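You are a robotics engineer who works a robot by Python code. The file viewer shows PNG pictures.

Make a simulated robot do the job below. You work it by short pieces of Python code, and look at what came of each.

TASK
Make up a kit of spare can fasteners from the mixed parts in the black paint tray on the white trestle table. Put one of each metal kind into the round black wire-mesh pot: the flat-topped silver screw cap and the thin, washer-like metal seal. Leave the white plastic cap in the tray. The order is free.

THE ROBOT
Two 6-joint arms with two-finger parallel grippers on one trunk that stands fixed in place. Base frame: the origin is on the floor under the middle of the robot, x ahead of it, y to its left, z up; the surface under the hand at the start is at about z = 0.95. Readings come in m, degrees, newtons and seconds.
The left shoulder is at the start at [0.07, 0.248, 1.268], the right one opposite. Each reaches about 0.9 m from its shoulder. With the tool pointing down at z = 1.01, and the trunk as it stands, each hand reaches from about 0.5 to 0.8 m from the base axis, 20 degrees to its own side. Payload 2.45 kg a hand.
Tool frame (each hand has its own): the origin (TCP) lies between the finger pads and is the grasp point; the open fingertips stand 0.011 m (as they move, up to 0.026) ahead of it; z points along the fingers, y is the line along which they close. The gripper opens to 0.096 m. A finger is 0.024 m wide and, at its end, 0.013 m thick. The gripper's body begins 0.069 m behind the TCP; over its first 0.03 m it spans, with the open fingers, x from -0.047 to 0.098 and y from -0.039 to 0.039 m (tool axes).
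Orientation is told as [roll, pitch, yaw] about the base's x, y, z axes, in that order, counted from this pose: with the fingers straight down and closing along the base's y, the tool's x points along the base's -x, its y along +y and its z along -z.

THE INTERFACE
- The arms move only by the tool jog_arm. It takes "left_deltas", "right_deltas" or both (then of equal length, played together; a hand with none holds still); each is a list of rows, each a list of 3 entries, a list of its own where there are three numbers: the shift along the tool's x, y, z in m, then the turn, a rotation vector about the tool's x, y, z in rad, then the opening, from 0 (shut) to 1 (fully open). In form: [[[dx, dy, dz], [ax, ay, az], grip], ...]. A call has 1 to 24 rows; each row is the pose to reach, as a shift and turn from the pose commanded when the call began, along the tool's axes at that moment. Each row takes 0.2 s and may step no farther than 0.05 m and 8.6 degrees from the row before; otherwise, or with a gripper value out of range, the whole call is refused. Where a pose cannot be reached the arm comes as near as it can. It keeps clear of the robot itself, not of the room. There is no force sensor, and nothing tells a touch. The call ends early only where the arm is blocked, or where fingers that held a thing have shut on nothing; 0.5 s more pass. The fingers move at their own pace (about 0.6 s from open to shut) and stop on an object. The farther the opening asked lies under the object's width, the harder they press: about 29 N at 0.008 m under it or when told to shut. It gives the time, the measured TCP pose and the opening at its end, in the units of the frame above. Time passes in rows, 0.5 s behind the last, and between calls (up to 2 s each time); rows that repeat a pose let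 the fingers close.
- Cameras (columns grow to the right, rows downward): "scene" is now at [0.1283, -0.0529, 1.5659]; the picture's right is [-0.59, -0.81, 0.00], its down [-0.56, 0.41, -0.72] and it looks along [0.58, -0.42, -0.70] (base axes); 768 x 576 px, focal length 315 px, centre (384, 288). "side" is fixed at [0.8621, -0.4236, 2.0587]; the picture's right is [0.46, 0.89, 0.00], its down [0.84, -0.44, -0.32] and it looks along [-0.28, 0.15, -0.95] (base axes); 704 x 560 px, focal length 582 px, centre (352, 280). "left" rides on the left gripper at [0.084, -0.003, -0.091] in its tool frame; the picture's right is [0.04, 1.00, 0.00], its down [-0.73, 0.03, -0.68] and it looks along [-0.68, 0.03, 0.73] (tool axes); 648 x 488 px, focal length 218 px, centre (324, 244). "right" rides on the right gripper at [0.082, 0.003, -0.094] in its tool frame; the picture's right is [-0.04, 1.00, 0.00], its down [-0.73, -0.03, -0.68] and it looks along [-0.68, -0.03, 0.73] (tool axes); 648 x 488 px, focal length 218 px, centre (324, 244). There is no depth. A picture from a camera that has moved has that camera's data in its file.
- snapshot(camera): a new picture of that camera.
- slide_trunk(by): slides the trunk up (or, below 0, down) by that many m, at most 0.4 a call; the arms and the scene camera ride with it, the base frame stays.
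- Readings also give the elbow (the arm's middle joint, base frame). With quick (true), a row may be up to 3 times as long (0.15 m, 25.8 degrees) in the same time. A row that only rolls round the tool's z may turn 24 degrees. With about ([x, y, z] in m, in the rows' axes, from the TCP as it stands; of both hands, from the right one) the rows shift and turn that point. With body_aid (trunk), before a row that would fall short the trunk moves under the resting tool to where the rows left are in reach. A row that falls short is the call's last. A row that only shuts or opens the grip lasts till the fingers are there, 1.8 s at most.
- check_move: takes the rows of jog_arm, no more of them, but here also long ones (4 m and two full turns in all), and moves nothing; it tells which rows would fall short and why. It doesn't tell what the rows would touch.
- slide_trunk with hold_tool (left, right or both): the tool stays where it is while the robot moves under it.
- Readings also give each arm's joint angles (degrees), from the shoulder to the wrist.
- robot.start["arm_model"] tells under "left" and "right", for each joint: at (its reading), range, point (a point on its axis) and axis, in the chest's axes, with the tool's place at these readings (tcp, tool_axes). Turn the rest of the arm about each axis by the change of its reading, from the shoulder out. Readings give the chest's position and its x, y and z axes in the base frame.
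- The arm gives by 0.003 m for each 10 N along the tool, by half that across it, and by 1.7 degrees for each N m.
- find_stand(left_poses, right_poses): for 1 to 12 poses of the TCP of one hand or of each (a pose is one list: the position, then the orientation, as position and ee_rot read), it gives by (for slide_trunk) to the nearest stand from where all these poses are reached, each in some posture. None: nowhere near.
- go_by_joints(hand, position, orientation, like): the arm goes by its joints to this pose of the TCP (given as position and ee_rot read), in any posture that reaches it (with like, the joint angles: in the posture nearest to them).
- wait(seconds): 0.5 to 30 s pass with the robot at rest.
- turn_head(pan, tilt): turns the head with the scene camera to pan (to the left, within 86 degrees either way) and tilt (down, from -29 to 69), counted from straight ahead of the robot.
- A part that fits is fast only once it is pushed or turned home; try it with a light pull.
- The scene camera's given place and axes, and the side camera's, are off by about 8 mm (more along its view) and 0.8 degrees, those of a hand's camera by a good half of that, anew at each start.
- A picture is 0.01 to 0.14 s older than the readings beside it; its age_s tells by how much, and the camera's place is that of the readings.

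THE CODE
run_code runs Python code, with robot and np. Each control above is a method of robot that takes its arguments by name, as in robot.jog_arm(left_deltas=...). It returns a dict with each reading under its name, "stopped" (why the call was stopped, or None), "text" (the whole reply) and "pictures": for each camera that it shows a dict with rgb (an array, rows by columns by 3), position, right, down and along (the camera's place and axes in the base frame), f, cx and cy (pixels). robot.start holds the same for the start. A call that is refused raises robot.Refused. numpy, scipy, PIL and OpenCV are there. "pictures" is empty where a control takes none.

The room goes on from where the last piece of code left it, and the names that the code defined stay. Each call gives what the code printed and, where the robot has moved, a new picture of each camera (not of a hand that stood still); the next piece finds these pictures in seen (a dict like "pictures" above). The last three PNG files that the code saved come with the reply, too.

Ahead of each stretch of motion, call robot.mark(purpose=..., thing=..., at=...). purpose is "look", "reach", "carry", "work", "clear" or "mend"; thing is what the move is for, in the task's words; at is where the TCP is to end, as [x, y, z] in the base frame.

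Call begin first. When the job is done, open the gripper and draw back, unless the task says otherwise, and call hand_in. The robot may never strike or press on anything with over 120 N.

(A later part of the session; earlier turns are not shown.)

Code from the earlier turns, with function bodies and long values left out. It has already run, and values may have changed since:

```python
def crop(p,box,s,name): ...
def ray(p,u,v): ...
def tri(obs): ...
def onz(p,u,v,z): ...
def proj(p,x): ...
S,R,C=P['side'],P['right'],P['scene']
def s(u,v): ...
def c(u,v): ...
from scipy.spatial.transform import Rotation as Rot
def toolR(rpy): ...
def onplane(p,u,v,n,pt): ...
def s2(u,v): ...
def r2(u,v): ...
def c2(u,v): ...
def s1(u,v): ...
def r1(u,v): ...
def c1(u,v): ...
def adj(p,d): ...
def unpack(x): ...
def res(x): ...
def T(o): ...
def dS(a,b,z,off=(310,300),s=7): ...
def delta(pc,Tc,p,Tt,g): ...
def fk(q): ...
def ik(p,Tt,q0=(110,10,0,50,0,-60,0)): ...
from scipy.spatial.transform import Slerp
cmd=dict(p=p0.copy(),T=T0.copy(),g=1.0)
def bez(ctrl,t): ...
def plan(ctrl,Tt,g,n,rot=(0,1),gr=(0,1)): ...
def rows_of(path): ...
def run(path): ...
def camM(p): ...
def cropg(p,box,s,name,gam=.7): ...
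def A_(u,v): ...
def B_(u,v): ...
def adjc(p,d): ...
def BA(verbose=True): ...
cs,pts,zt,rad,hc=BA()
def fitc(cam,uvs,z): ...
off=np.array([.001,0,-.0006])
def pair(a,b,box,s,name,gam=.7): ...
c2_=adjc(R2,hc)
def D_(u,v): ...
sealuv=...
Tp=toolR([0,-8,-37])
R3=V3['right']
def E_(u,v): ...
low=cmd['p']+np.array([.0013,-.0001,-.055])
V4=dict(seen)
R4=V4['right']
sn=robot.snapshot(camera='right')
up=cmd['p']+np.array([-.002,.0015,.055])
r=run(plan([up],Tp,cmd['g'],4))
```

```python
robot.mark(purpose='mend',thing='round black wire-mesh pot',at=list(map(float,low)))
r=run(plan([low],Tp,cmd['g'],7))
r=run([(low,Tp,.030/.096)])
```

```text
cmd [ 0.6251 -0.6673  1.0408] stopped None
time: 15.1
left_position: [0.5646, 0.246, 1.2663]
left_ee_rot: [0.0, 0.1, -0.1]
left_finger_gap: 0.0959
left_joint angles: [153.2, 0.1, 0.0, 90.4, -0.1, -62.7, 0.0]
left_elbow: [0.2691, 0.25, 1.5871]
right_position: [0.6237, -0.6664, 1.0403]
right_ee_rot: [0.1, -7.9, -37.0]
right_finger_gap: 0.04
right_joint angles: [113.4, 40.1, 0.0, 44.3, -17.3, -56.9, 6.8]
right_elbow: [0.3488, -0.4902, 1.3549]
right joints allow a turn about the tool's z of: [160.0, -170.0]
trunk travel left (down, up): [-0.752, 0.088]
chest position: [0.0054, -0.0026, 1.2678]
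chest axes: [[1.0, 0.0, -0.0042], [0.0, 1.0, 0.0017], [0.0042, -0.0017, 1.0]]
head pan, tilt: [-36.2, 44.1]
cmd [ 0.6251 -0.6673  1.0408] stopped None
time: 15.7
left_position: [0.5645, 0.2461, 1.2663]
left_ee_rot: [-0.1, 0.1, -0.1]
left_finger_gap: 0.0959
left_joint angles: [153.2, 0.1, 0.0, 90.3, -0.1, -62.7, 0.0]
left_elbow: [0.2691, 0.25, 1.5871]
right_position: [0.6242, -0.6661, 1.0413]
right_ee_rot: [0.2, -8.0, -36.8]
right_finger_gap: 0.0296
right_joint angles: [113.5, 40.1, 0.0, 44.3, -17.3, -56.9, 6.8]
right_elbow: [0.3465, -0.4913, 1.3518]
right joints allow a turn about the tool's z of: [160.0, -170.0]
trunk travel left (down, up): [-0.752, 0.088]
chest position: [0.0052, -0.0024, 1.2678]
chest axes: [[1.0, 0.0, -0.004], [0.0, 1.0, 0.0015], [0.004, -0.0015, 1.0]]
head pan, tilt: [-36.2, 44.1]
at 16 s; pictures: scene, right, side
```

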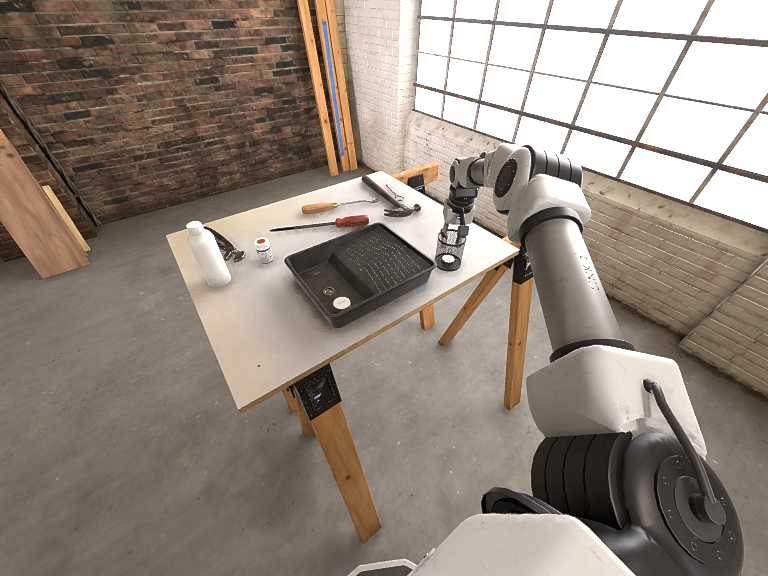

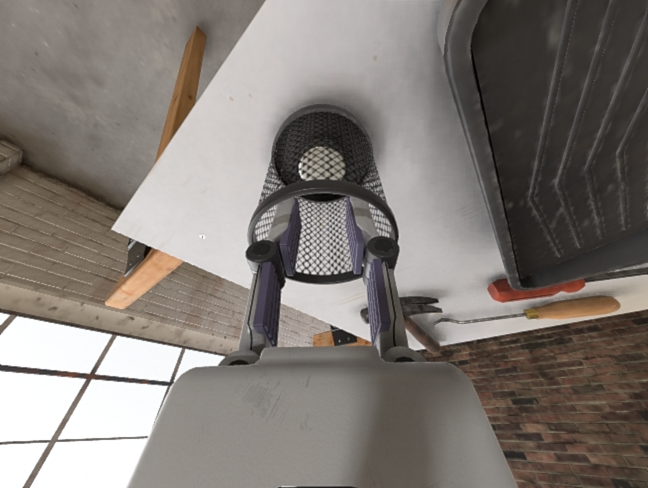

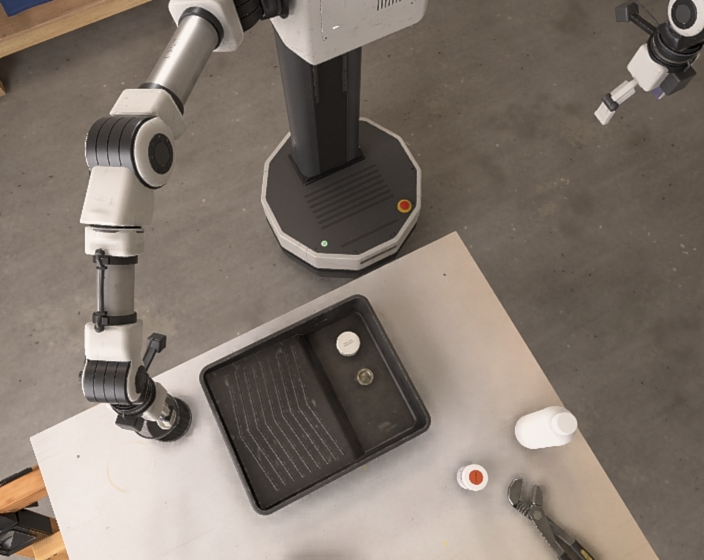

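```python
def plan2(cur,Tt,g,n,rot=(0,1),gr=(0,1)):
    cur=np.array(cur);sl=np.r_[0,np.cumsum(np.linalg.norm(np.diff(cur,axis=0),axis=1)+1e-12)];sl/=sl[-1]
    sp=Slerp([0,1],Rot.from_matrix([cmd['T'],Tt]));out=[]
    for i in range(1,n+1):
        u=i/n;e=.35*u+.65*(3*u*u-2*u**3)
        f=lambda w:float(np.clip((e-w[0])/(w[1]-w[0]),0,1))
        out.append((np.array([np.interp(e,sl,cur[:,k]) for k in range(3)]),sp(f(rot)).as_matrix(),cmd['g']+(g-cmd['g'])*f(gr)))
    return out
Ts=toolR([0,0,0])
sealp=np.array([.7207,-.3088,.959])
pre=np.array([sealp[0],sealp[1],1.022])+off
cur=[cmd['p']]+[bez([up,up+[0,.005,.05],pre+[0,-.02,.13],pre],t) for t in np.linspace(0,1,200)]
path=plan2(cur,Ts,.044/.096,17,rot=(.13,.88),gr=(.4,.55))
for w in path:print(w[0],round(w[2]*.096,4))
ck=robot.check_move(right_deltas=rows_of(path))['text'];print(ck)
if 'every row' in ck:
    robot.mark(purpose='reach',thing='thin, washer-like metal seal',at=[.7207,-.3088,.981])
    r=run(path)
```

```text
[ 0.6246 -0.6669  1.0537] 0.03
[ 0.624  -0.6664  1.0723] 0.03
[ 0.6231 -0.6658  1.0957] 0.03
[ 0.6282 -0.6469  1.1136] 0.03
[ 0.6363 -0.6183  1.1221] 0.03
[ 0.6456 -0.5862  1.1267] 0.03
[ 0.6554 -0.552   1.1286] 0.03
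[ 0.6656 -0.5167  1.1279] 0.0357
[ 0.6758 -0.4811  1.1248] 0.043
[ 0.6857 -0.4462  1.1191] 0.044
[ 0.6951 -0.4129  1.1107] 0.044
[ 0.7036 -0.3822  1.0995] 0.044
[ 0.7108 -0.3555  1.0854] 0.044
[ 0.7163 -0.3342  1.0687] 0.044
[ 0.7198 -0.3196  1.0507] 0.044
[ 0.7214 -0.3118  1.0339] 0.044
[ 0.7217 -0.3088  1.0214] 0.044
every row is in reach
cmd [ 0.7217 -0.3088  1.0214] stopped None
time: 20.3
left_position: [0.5629, 0.2488, 1.2655]
left_ee_rot: [-0.1, 0.1, -0.1]
left_finger_gap: 0.0959
left_joint angles: [153.3, 0.0, 0.0, 90.5, 0.0, -62.7, 0.0]
left_elbow: [0.2684, 0.2478, 1.588]
right_position: [0.7198, -0.3087, 1.0229]
right_ee_rot: [0.0, 0.1, -0.1]
right_finger_gap: 0.0428
right_joint angles: [109.9, 5.7, 0.0, 50.6, -2.3, -59.0, -4.1]
right_elbow: [0.4314, -0.2849, 1.3669]
right joints allow a turn about the tool's z of: [170.0, -160.0]
trunk travel left (down, up): [-0.752, 0.088]
chest position: [0.0062, -0.0008, 1.2674]
chest axes: [[1.0, 0.0, -0.0045], [0.0, 1.0, 0.0003], [0.0045, -0.0003, 1.0]]
head pan, tilt: [-36.2, 44.1]
at 20 s; pictures: scene, right, side
```

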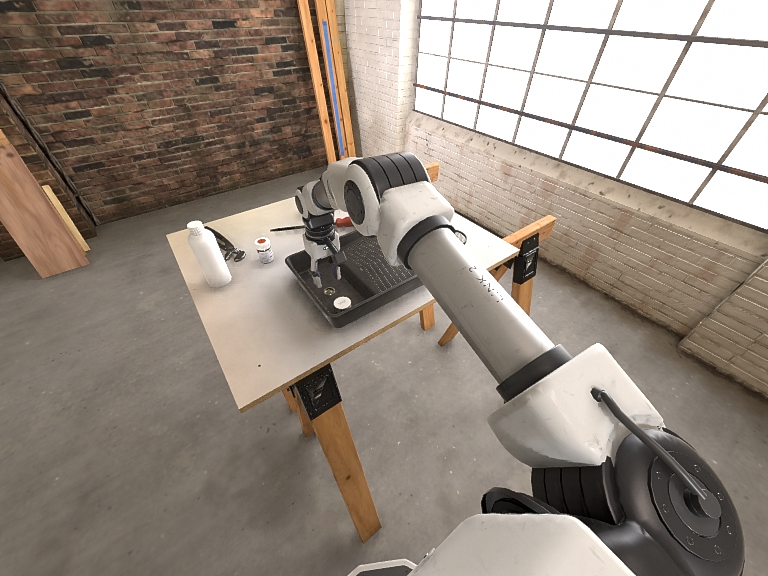

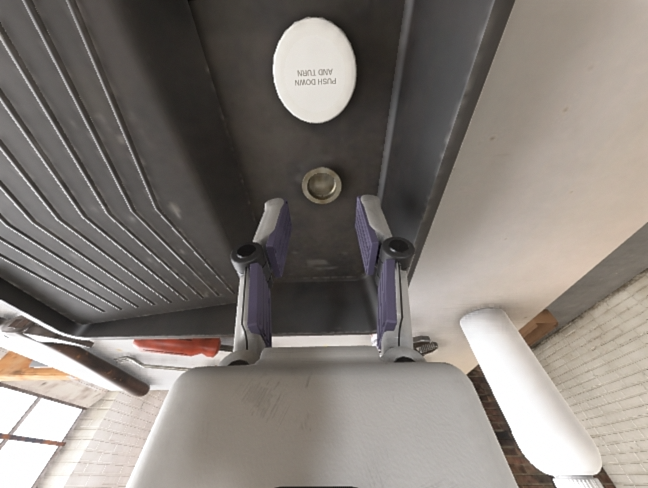

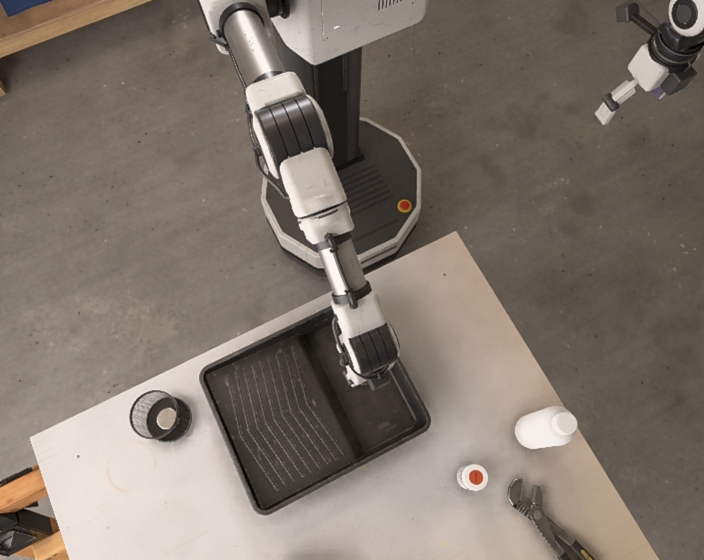

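```python
V5=dict(seen);R5=V5['right'];p5=np.array(r['right_position']);T5=toolR(r['right_ee_rot'])
print(T5.T@(R5['position']-p5))
c5=adjc(R5,hc)
from scipy.ndimage import map_coordinates,gaussian_filter
def edge(p,u0,v0,r0,r1):
    g=np.array(p['rgb']).astype(float);g=g[...,0]*1.0+g[...,1]*.5-g[...,2]*.5;out=[]
    for a in np.linspace(0,2*np.pi,36,endpoint=False):
        rr=np.arange(r0,r1,.1);u=u0+rr*np.cos(a);v=v0+rr*np.sin(a)
        pr=map_coordinates(g,[v-.5,u-.5],order=3);i=np.argmin(np.gradient(pr));out.append((u[i],v[i]))
    return out
e5=edge(R5,322,185.5,16,24)
for z in (.955,.957,.959,.961):print(z,fitc(c5,e5,z),fitc(c2_,sealuv,z))
print('pot shift px',np.abs(np.array(V5['side']['rgb'],float)-np.array(S['rgb'],float))[385:450,125:200].mean())
cropg(R5,(255,155,395,260),9,'a.png',.8)
pair(S,V5['side'],(115,375,215,455),8,'b.png',1)
```

```text
[ 0.0826  0.0039 -0.0936]
0.955 (array([ 0.7223, -0.3094]), np.float64(0.01596262190326428), np.float64(0.0001515010399035907)) (array([ 0.7224, -0.3093]), np.float64(0.016293650639883483), np.float64(0.00016167469205664907))
0.957 (array([ 0.7213, -0.3093]), np.float64(0.015764104081633225), np.float64(0.00014961690980261767)) (array([ 0.7216, -0.309 ]), np.float64(0.01594657196961388), np.float64(0.0001582307838512003))
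0.959 (array([ 0.7202, -0.3093]), np.float64(0.015565586259982065), np.float64(0.00014773277970167277)) (array([ 0.7207, -0.3088]), np.float64(0.015599493299338065), np.float64(0.0001547868756457857))
0.961 (array([ 0.7192, -0.3092]), np.float64(0.015367068438335296), np.float64(0.00014584864960071398)) (array([ 0.7198, -0.3085]), np.float64(0.015252414629077454), np.float64(0.00015134296744032124))
pot shift px 12.561777777777777
at 20 s; pictures: a.png, b.png
```

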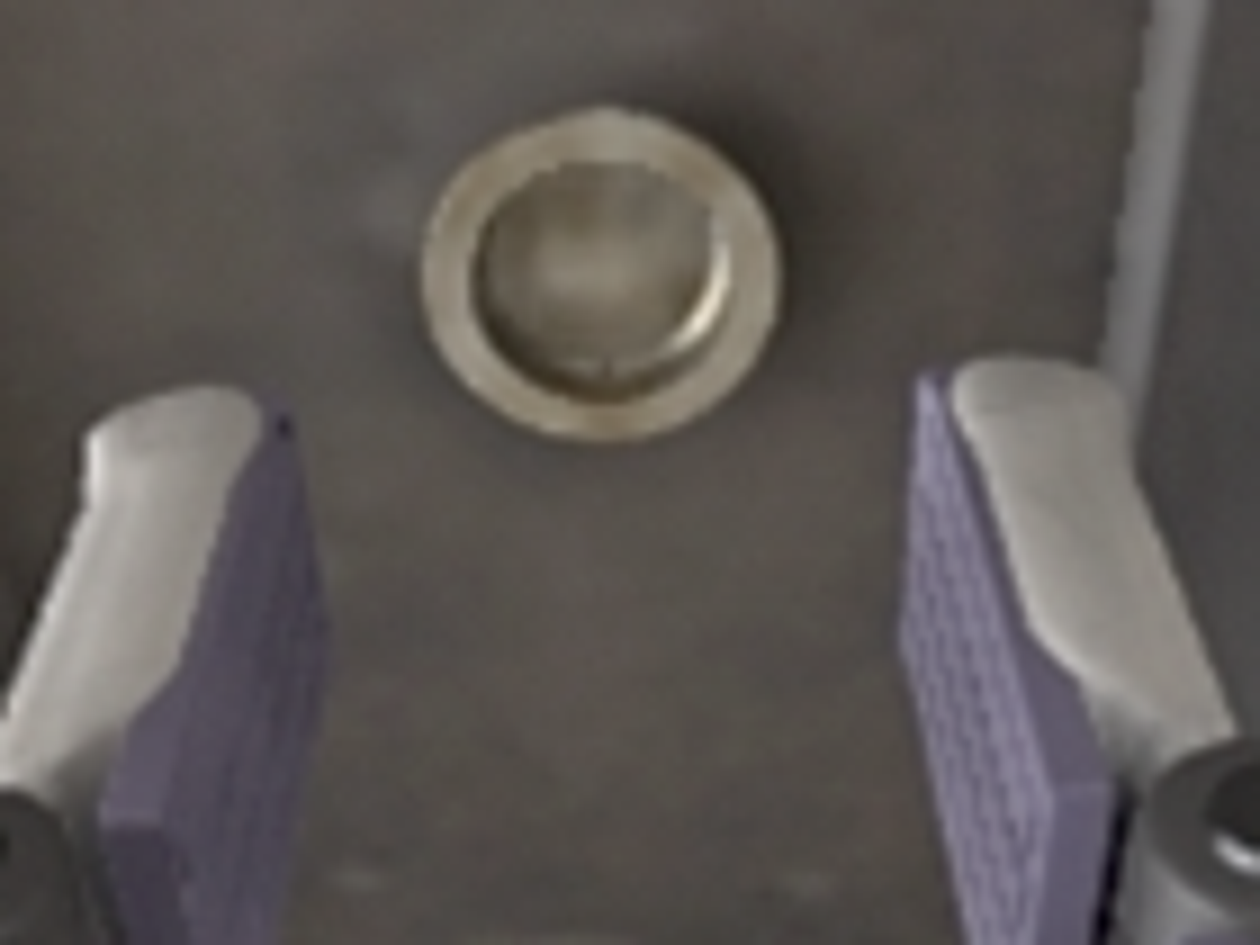

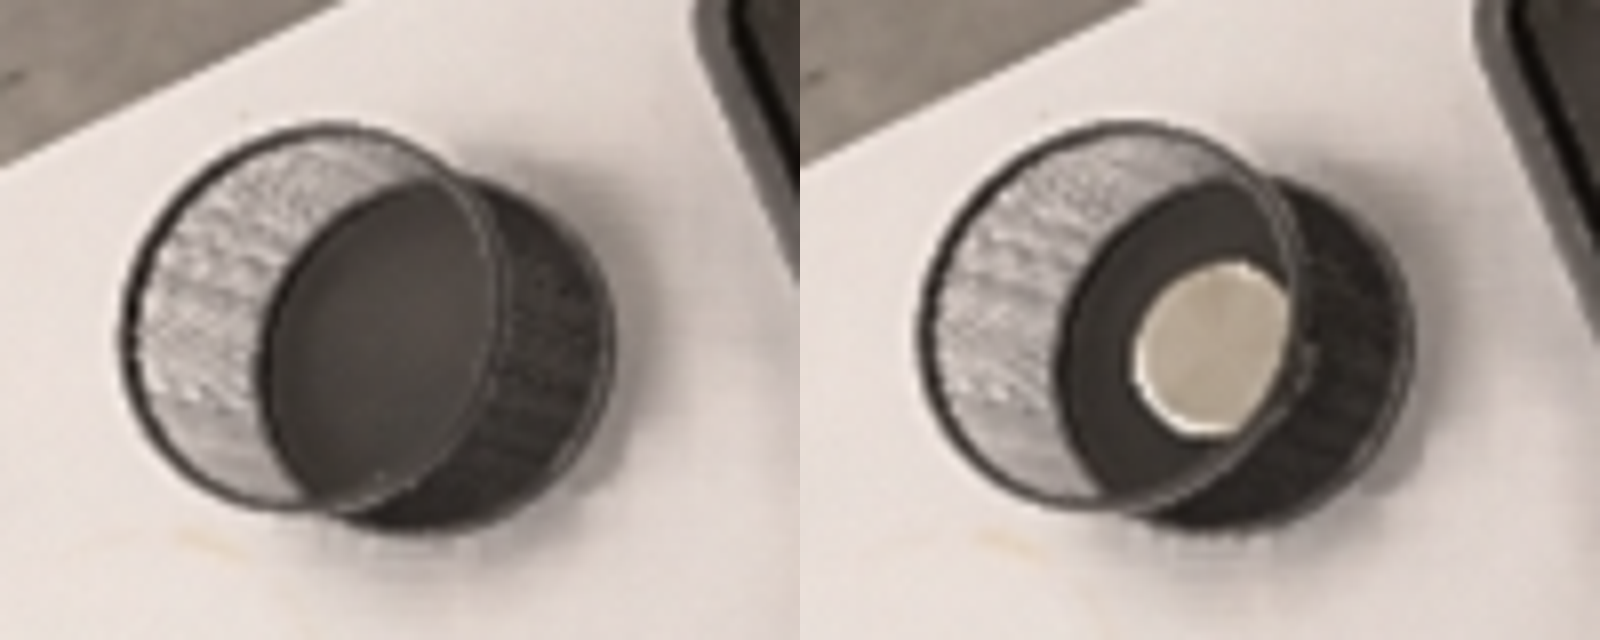

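```python
tgt=np.array([.7217,-.3096,.9796])
r=run(plan([tgt],Ts,cmd['g'],5)+[(tgt,Ts,.024/.096)])
```

```text
cmd [ 0.7217 -0.3096  0.9796] stopped None
time: 22.7
left_position: [0.563, 0.2489, 1.2655]
left_ee_rot: [-0.1, 0.1, -0.1]
left_finger_gap: 0.0959
left_joint angles: [153.3, 0.0, 0.0, 90.5, 0.0, -62.7, 0.0]
left_elbow: [0.2684, 0.2478, 1.588]
right_position: [0.7203, -0.3079, 0.98]
right_ee_rot: [0.0, 0.3, -0.2]
right_finger_gap: 0.031
right_joint angles: [105.0, 5.7, 0.0, 48.0, -1.8, -56.9, -4.4]
right_elbow: [0.4392, -0.2889, 1.3333]
right joints allow a turn about the tool's z of: [170.0, -160.0]
trunk travel left (down, up): [-0.752, 0.088]
chest position: [0.0062, -0.0007, 1.2674]
chest axes: [[1.0, 0.0, -0.0046], [0.0, 1.0, 0.0002], [0.0046, -0.0002, 1.0]]
head pan, tilt: [-36.2, 44.1]
at 23 s; pictures: scene, right, side
```

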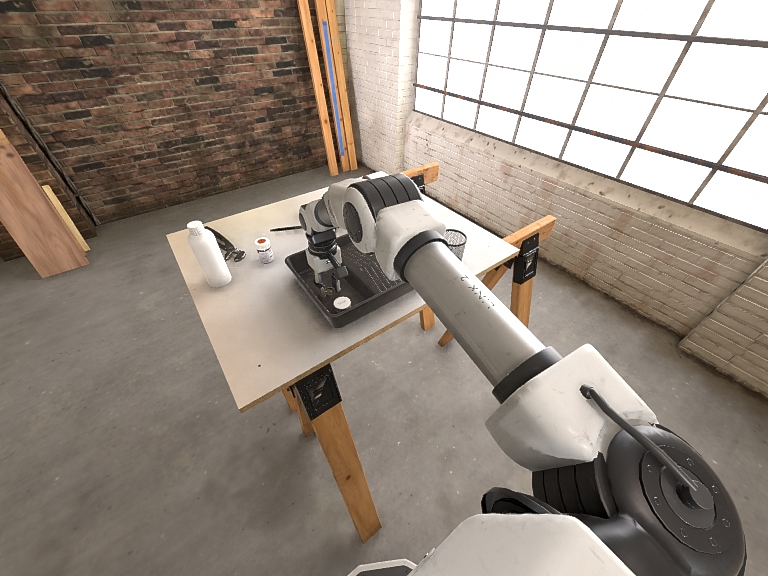

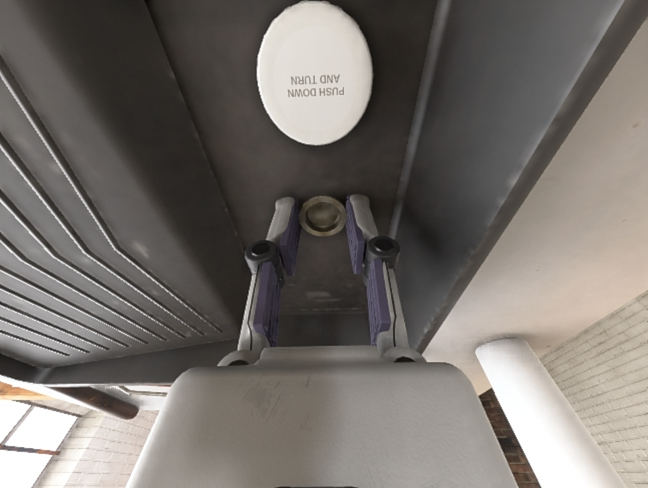

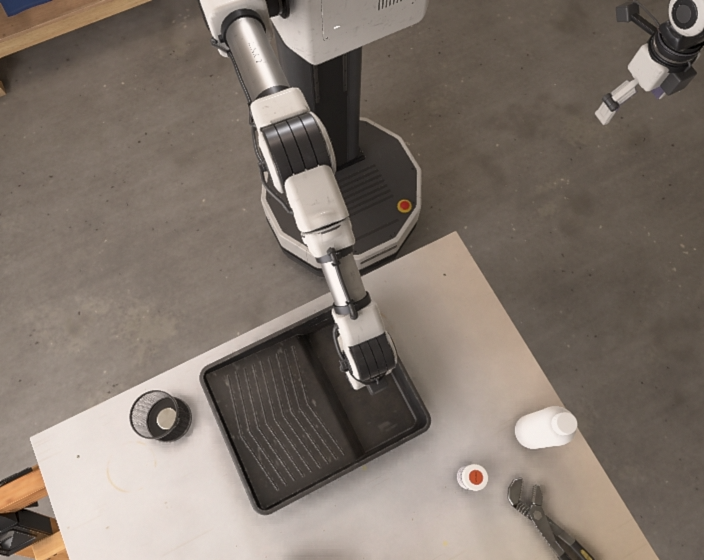

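```python
a=cmd['p']+[0,0,.03];hv=low+np.array([-.001,.0007,.05])
cur=[cmd['p']]+[bez([a,a+[0,0,.13],hv+[.003,.012,.09],hv],t) for t in np.linspace(0,1,200)]+[low]
path=plan2(cur,Tp,cmd['g'],22,rot=(.15,.78))
for w in path:print(w[0])
ck=robot.check_move(right_deltas=rows_of(path))['text'];print(ck)
if 'every row' in ck:
    robot.mark(purpose='carry',thing='thin, washer-like metal seal',at=list(map(float,low)))
    r=run(path)
```

```text
[ 0.7217 -0.3096  0.99  ]
[ 0.7217 -0.3096  1.0042]
[ 0.7214 -0.3106  1.0218]
[ 0.7197 -0.3169  1.0414]
[ 0.7162 -0.3296  1.0607]
[ 0.7113 -0.3476  1.0783]
[ 0.7052 -0.3698  1.0935]
[ 0.6983 -0.395   1.1065]
[ 0.6908 -0.4224  1.1172]
[ 0.6829 -0.4512  1.1257]
[ 0.6748 -0.4809  1.1322]
[ 0.6665 -0.5109  1.1366]
[ 0.6584 -0.5408  1.1387]
[ 0.6504 -0.57    1.1386]
[ 0.6427 -0.598   1.1357]
[ 0.6356 -0.624   1.1297]
[ 0.6295 -0.6466  1.1193]
[ 0.6252 -0.6626  1.103 ]
[ 0.6243 -0.6667  1.083 ]
[ 0.6246 -0.6669  1.0654]
[ 0.6249 -0.6671  1.0512]
[ 0.6251 -0.6673  1.0408]
every row is in reach
cmd [ 0.6251 -0.6673  1.0408] stopped None
time: 27.7
left_position: [0.5629, 0.2481, 1.266]
left_ee_rot: [0.0, 0.1, -0.1]
left_finger_gap: 0.0959
left_joint angles: [153.2, 0.1, 0.0, 90.4, -0.1, -62.7, 0.0]
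left_elbow: [0.2655, 0.2493, 1.5892]
right_position: [0.6224, -0.6679, 1.0403]
right_ee_rot: [-0.1, -7.8, -36.8]
right_finger_gap: 0.031
right_joint angles: [113.0, 40.1, 0.0, 43.5, -17.1, -57.4, 6.4]
right_elbow: [0.3471, -0.4905, 1.3514]
right joints allow a turn about the tool's z of: [160.0, -170.0]
trunk travel left (down, up): [-0.752, 0.088]
chest position: [0.0052, -0.0014, 1.2675]
chest axes: [[1.0, 0.0, -0.004], [0.0, 1.0, 0.0015], [0.004, -0.0015, 1.0]]
head pan, tilt: [-36.2, 44.1]
at 28 s; pictures: scene, right, side
```

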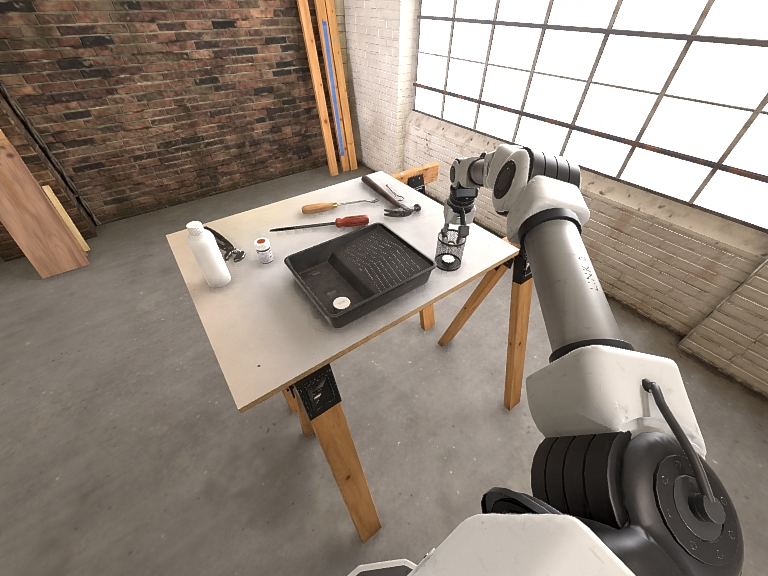

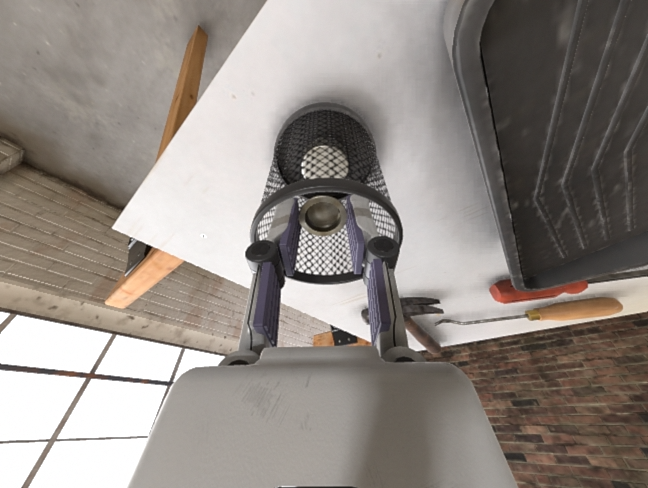

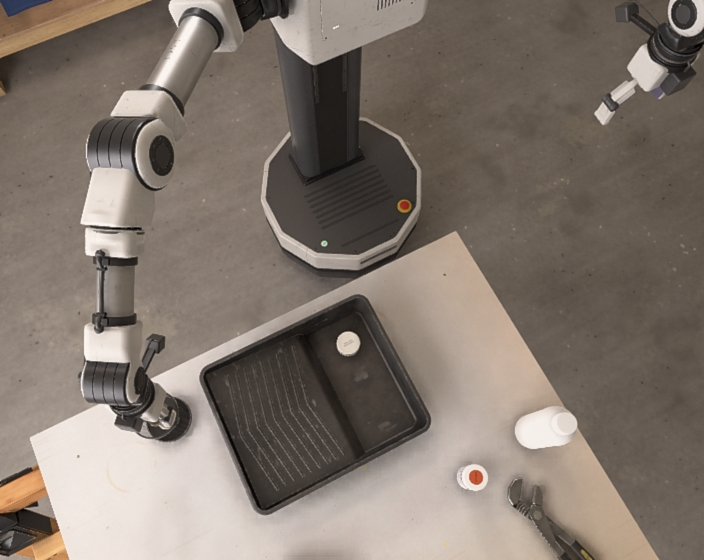

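```python
low2=low+Tp[:,1]*.0015
robot.mark(purpose='clear',thing='thin, washer-like metal seal',at=[.60,-.64,1.19])
r=run([(low2,Tp,.035/.096)])
```

```text
cmd [ 0.626  -0.6661  1.0408] stopped None
time: 29.2
left_position: [0.563, 0.2479, 1.2659]
left_ee_rot: [0.0, 0.1, -0.1]
left_finger_gap: 0.0959
left_joint angles: [153.2, 0.1, 0.0, 90.4, -0.1, -62.7, 0.0]
left_elbow: [0.2655, 0.2493, 1.5892]
right_position: [0.6241, -0.6655, 1.0415]
right_ee_rot: [-0.1, -7.7, -36.8]
right_finger_gap: 0.035
right_joint angles: [112.9, 39.8, 0.0, 43.4, -16.9, -57.6, 6.5]
right_elbow: [0.3492, -0.4917, 1.3517]
right joints allow a turn about the tool's z of: [160.0, -170.0]
trunk travel left (down, up): [-0.752, 0.088]
chest position: [0.0053, -0.0015, 1.2675]
chest axes: [[1.0, 0.0, -0.0041], [0.0, 1.0, 0.0016], [0.0041, -0.0016, 1.0]]
head pan, tilt: [-36.2, 44.1]
at 29 s; pictures: scene, right, side
```

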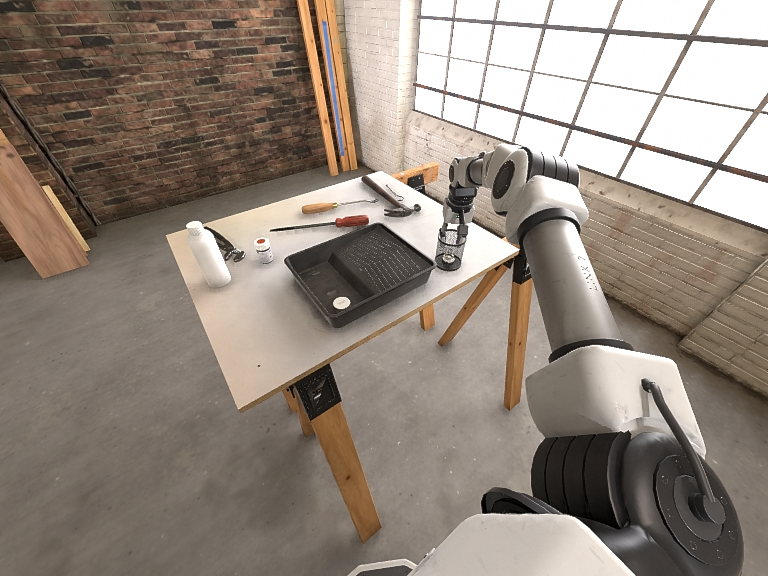

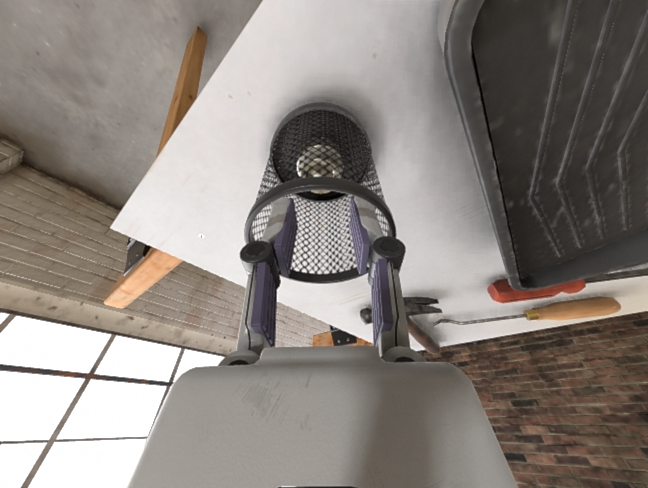

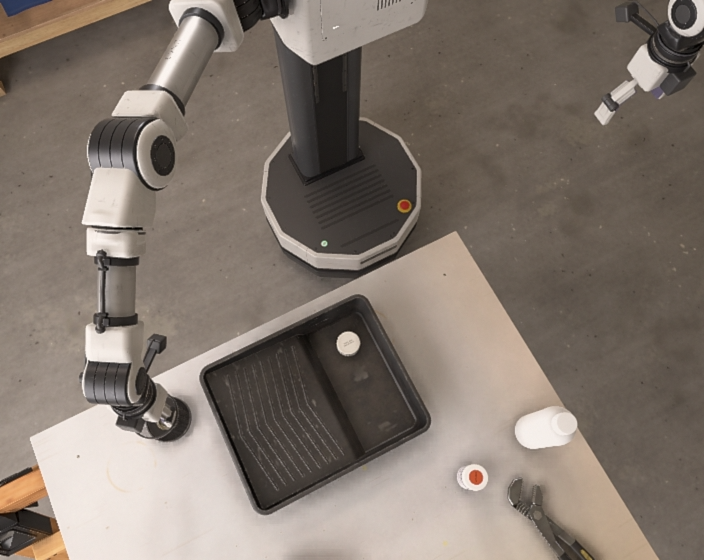

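```python
u1=cmd['p']+np.array([-.002,.0008,.06]);end=np.array([.575,-.63,1.19])
cur=[cmd['p']]+[bez([u1,u1+[0,0,.04],end],t) for t in np.linspace(0,1,100)]
path=plan2(cur,Tp,1.0,10,gr=(.55,.95))
ck=robot.check_move(right_deltas=rows_of(path))['text'];print(ck)
if 'every row' in ck:
    robot.mark(purpose='clear',thing='round black wire-mesh pot',at=list(map(float,end)))
    r=run(path)
sS=robot.snapshot(camera='side')['pictures']['side'];sR=robot.snapshot(camera='right')['pictures']['right']
pair(S,sS,(115,375,215,455),8,'a.png',1)
cropg(sR,(265,95,385,225),8,'b.png',.8)
```

```text
every row is in reach
cmd [ 0.575 -0.63   1.19 ] stopped None
time: 31.8
left_position: [0.5632, 0.2479, 1.2658]
left_ee_rot: [0.0, 0.1, -0.1]
left_finger_gap: 0.0959
left_joint angles: [153.1, 0.1, 0.0, 90.2, -0.1, -62.7, 0.0]
left_elbow: [0.2676, 0.2489, 1.586]
right_position: [0.5731, -0.6291, 1.1892]
right_ee_rot: [0.2, -8.1, -36.7]
right_finger_gap: 0.0956
right_joint angles: [143.5, 43.1, 0.0, 66.3, -38.2, -64.1, 21.1]
right_elbow: [0.258, -0.5058, 1.4716]
right joints allow a turn about the tool's z of: [150.0, -190.0]
trunk travel left (down, up): [-0.752, 0.088]
chest position: [0.0048, -0.0014, 1.2675]
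chest axes: [[1.0, 0.0, -0.0037], [0.0, 1.0, 0.0015], [0.0037, -0.0015, 1.0]]
head pan, tilt: [-36.2, 44.1]
at 32 s; pictures: scene, right, side, a.png, b.png
```

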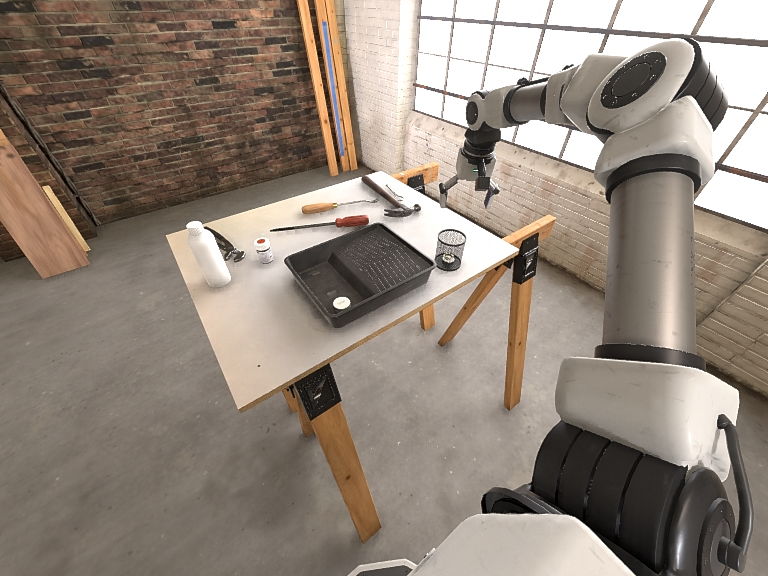

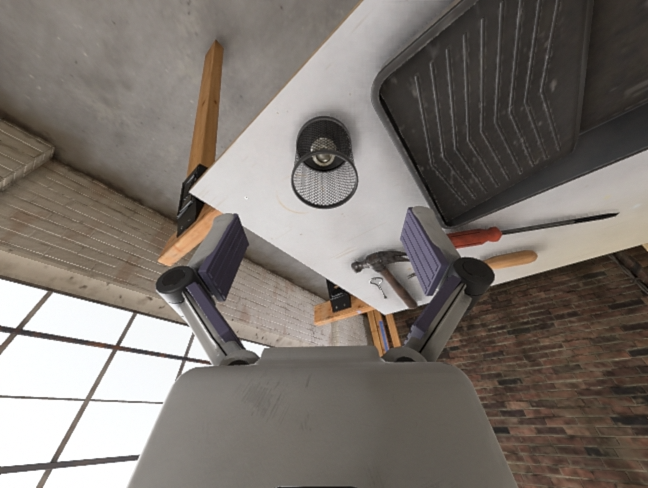

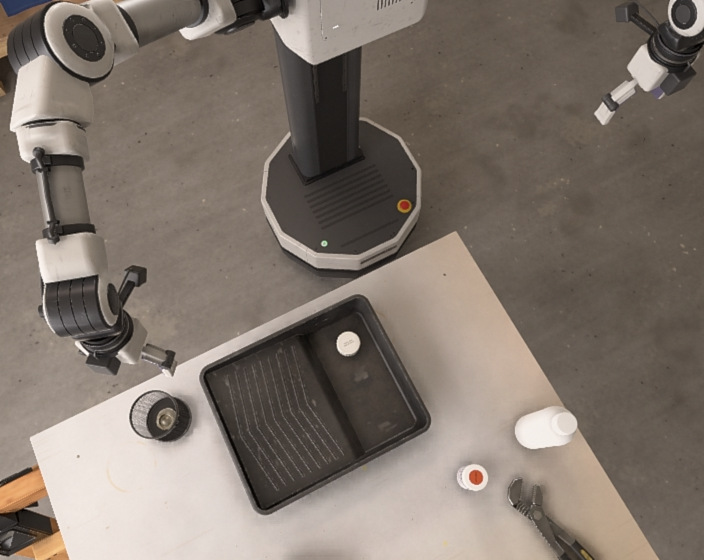

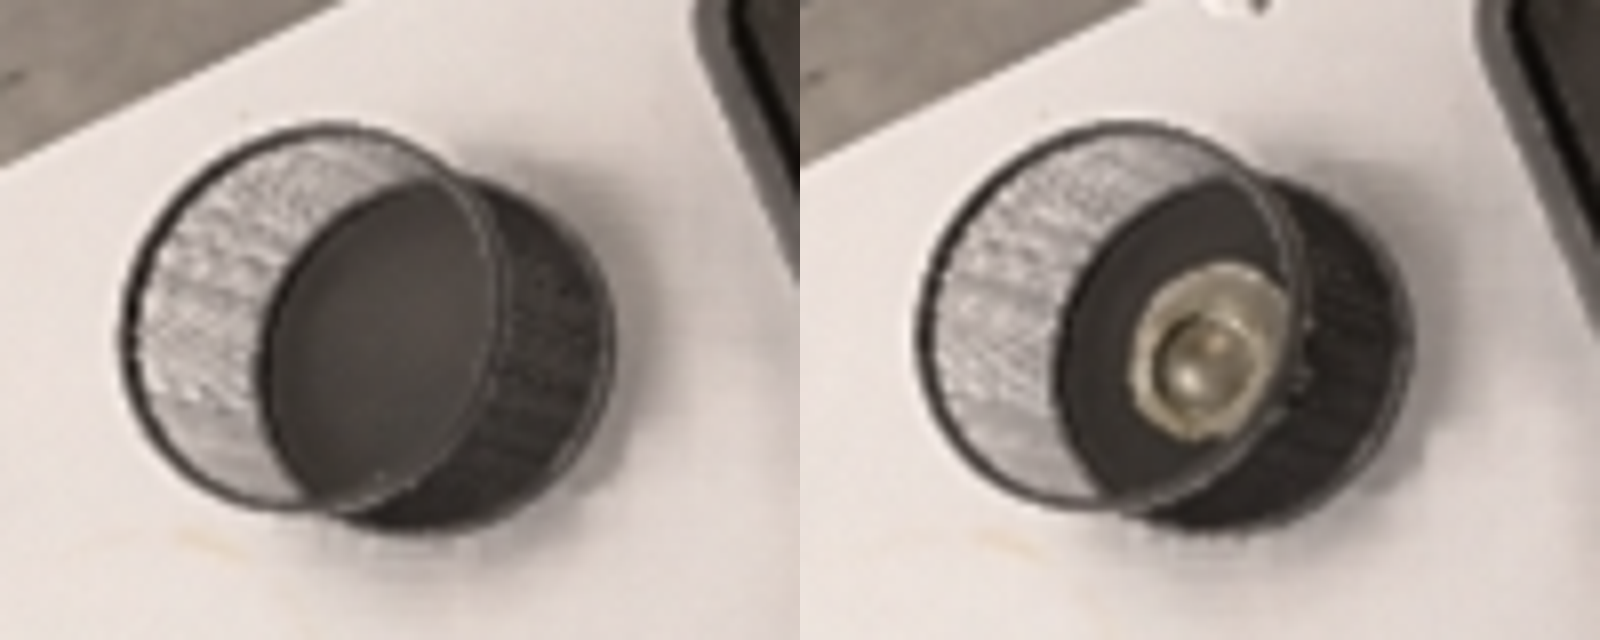

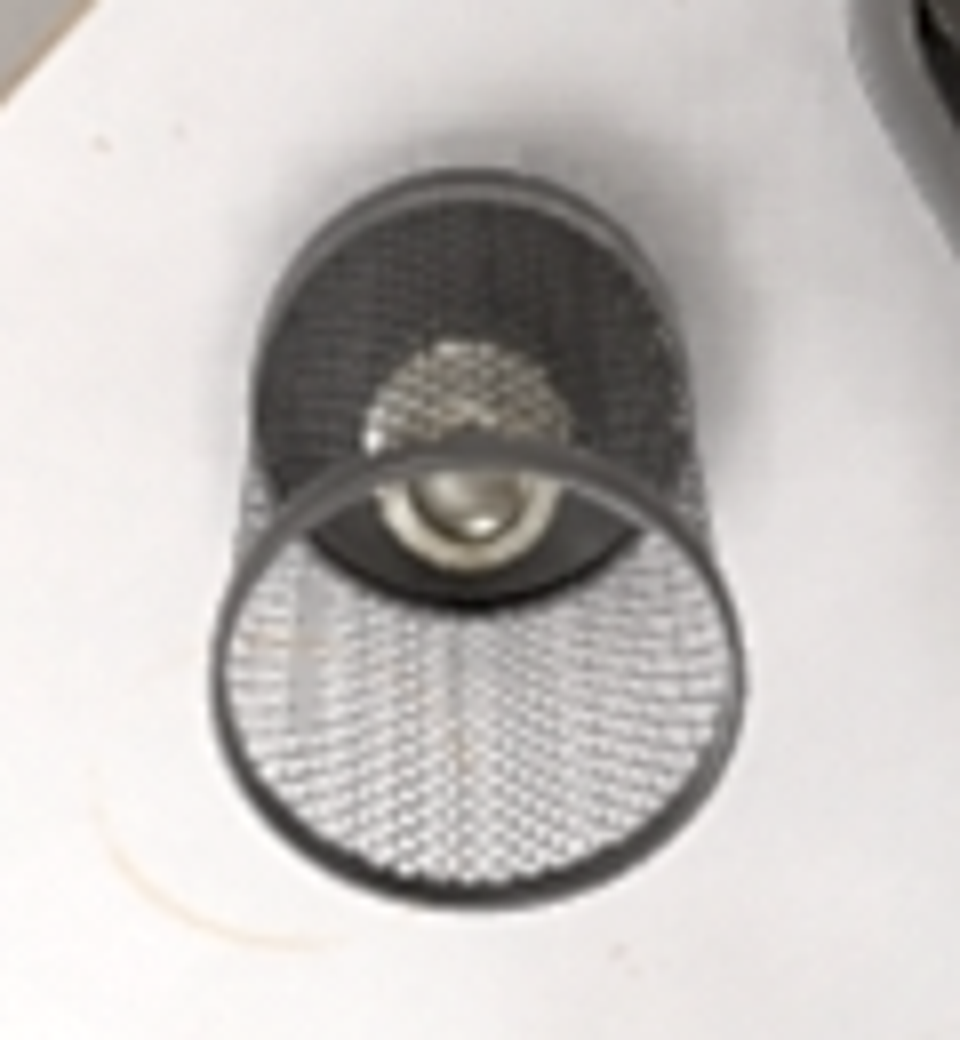

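Request:
hand_in()

```text
Handed in.
```

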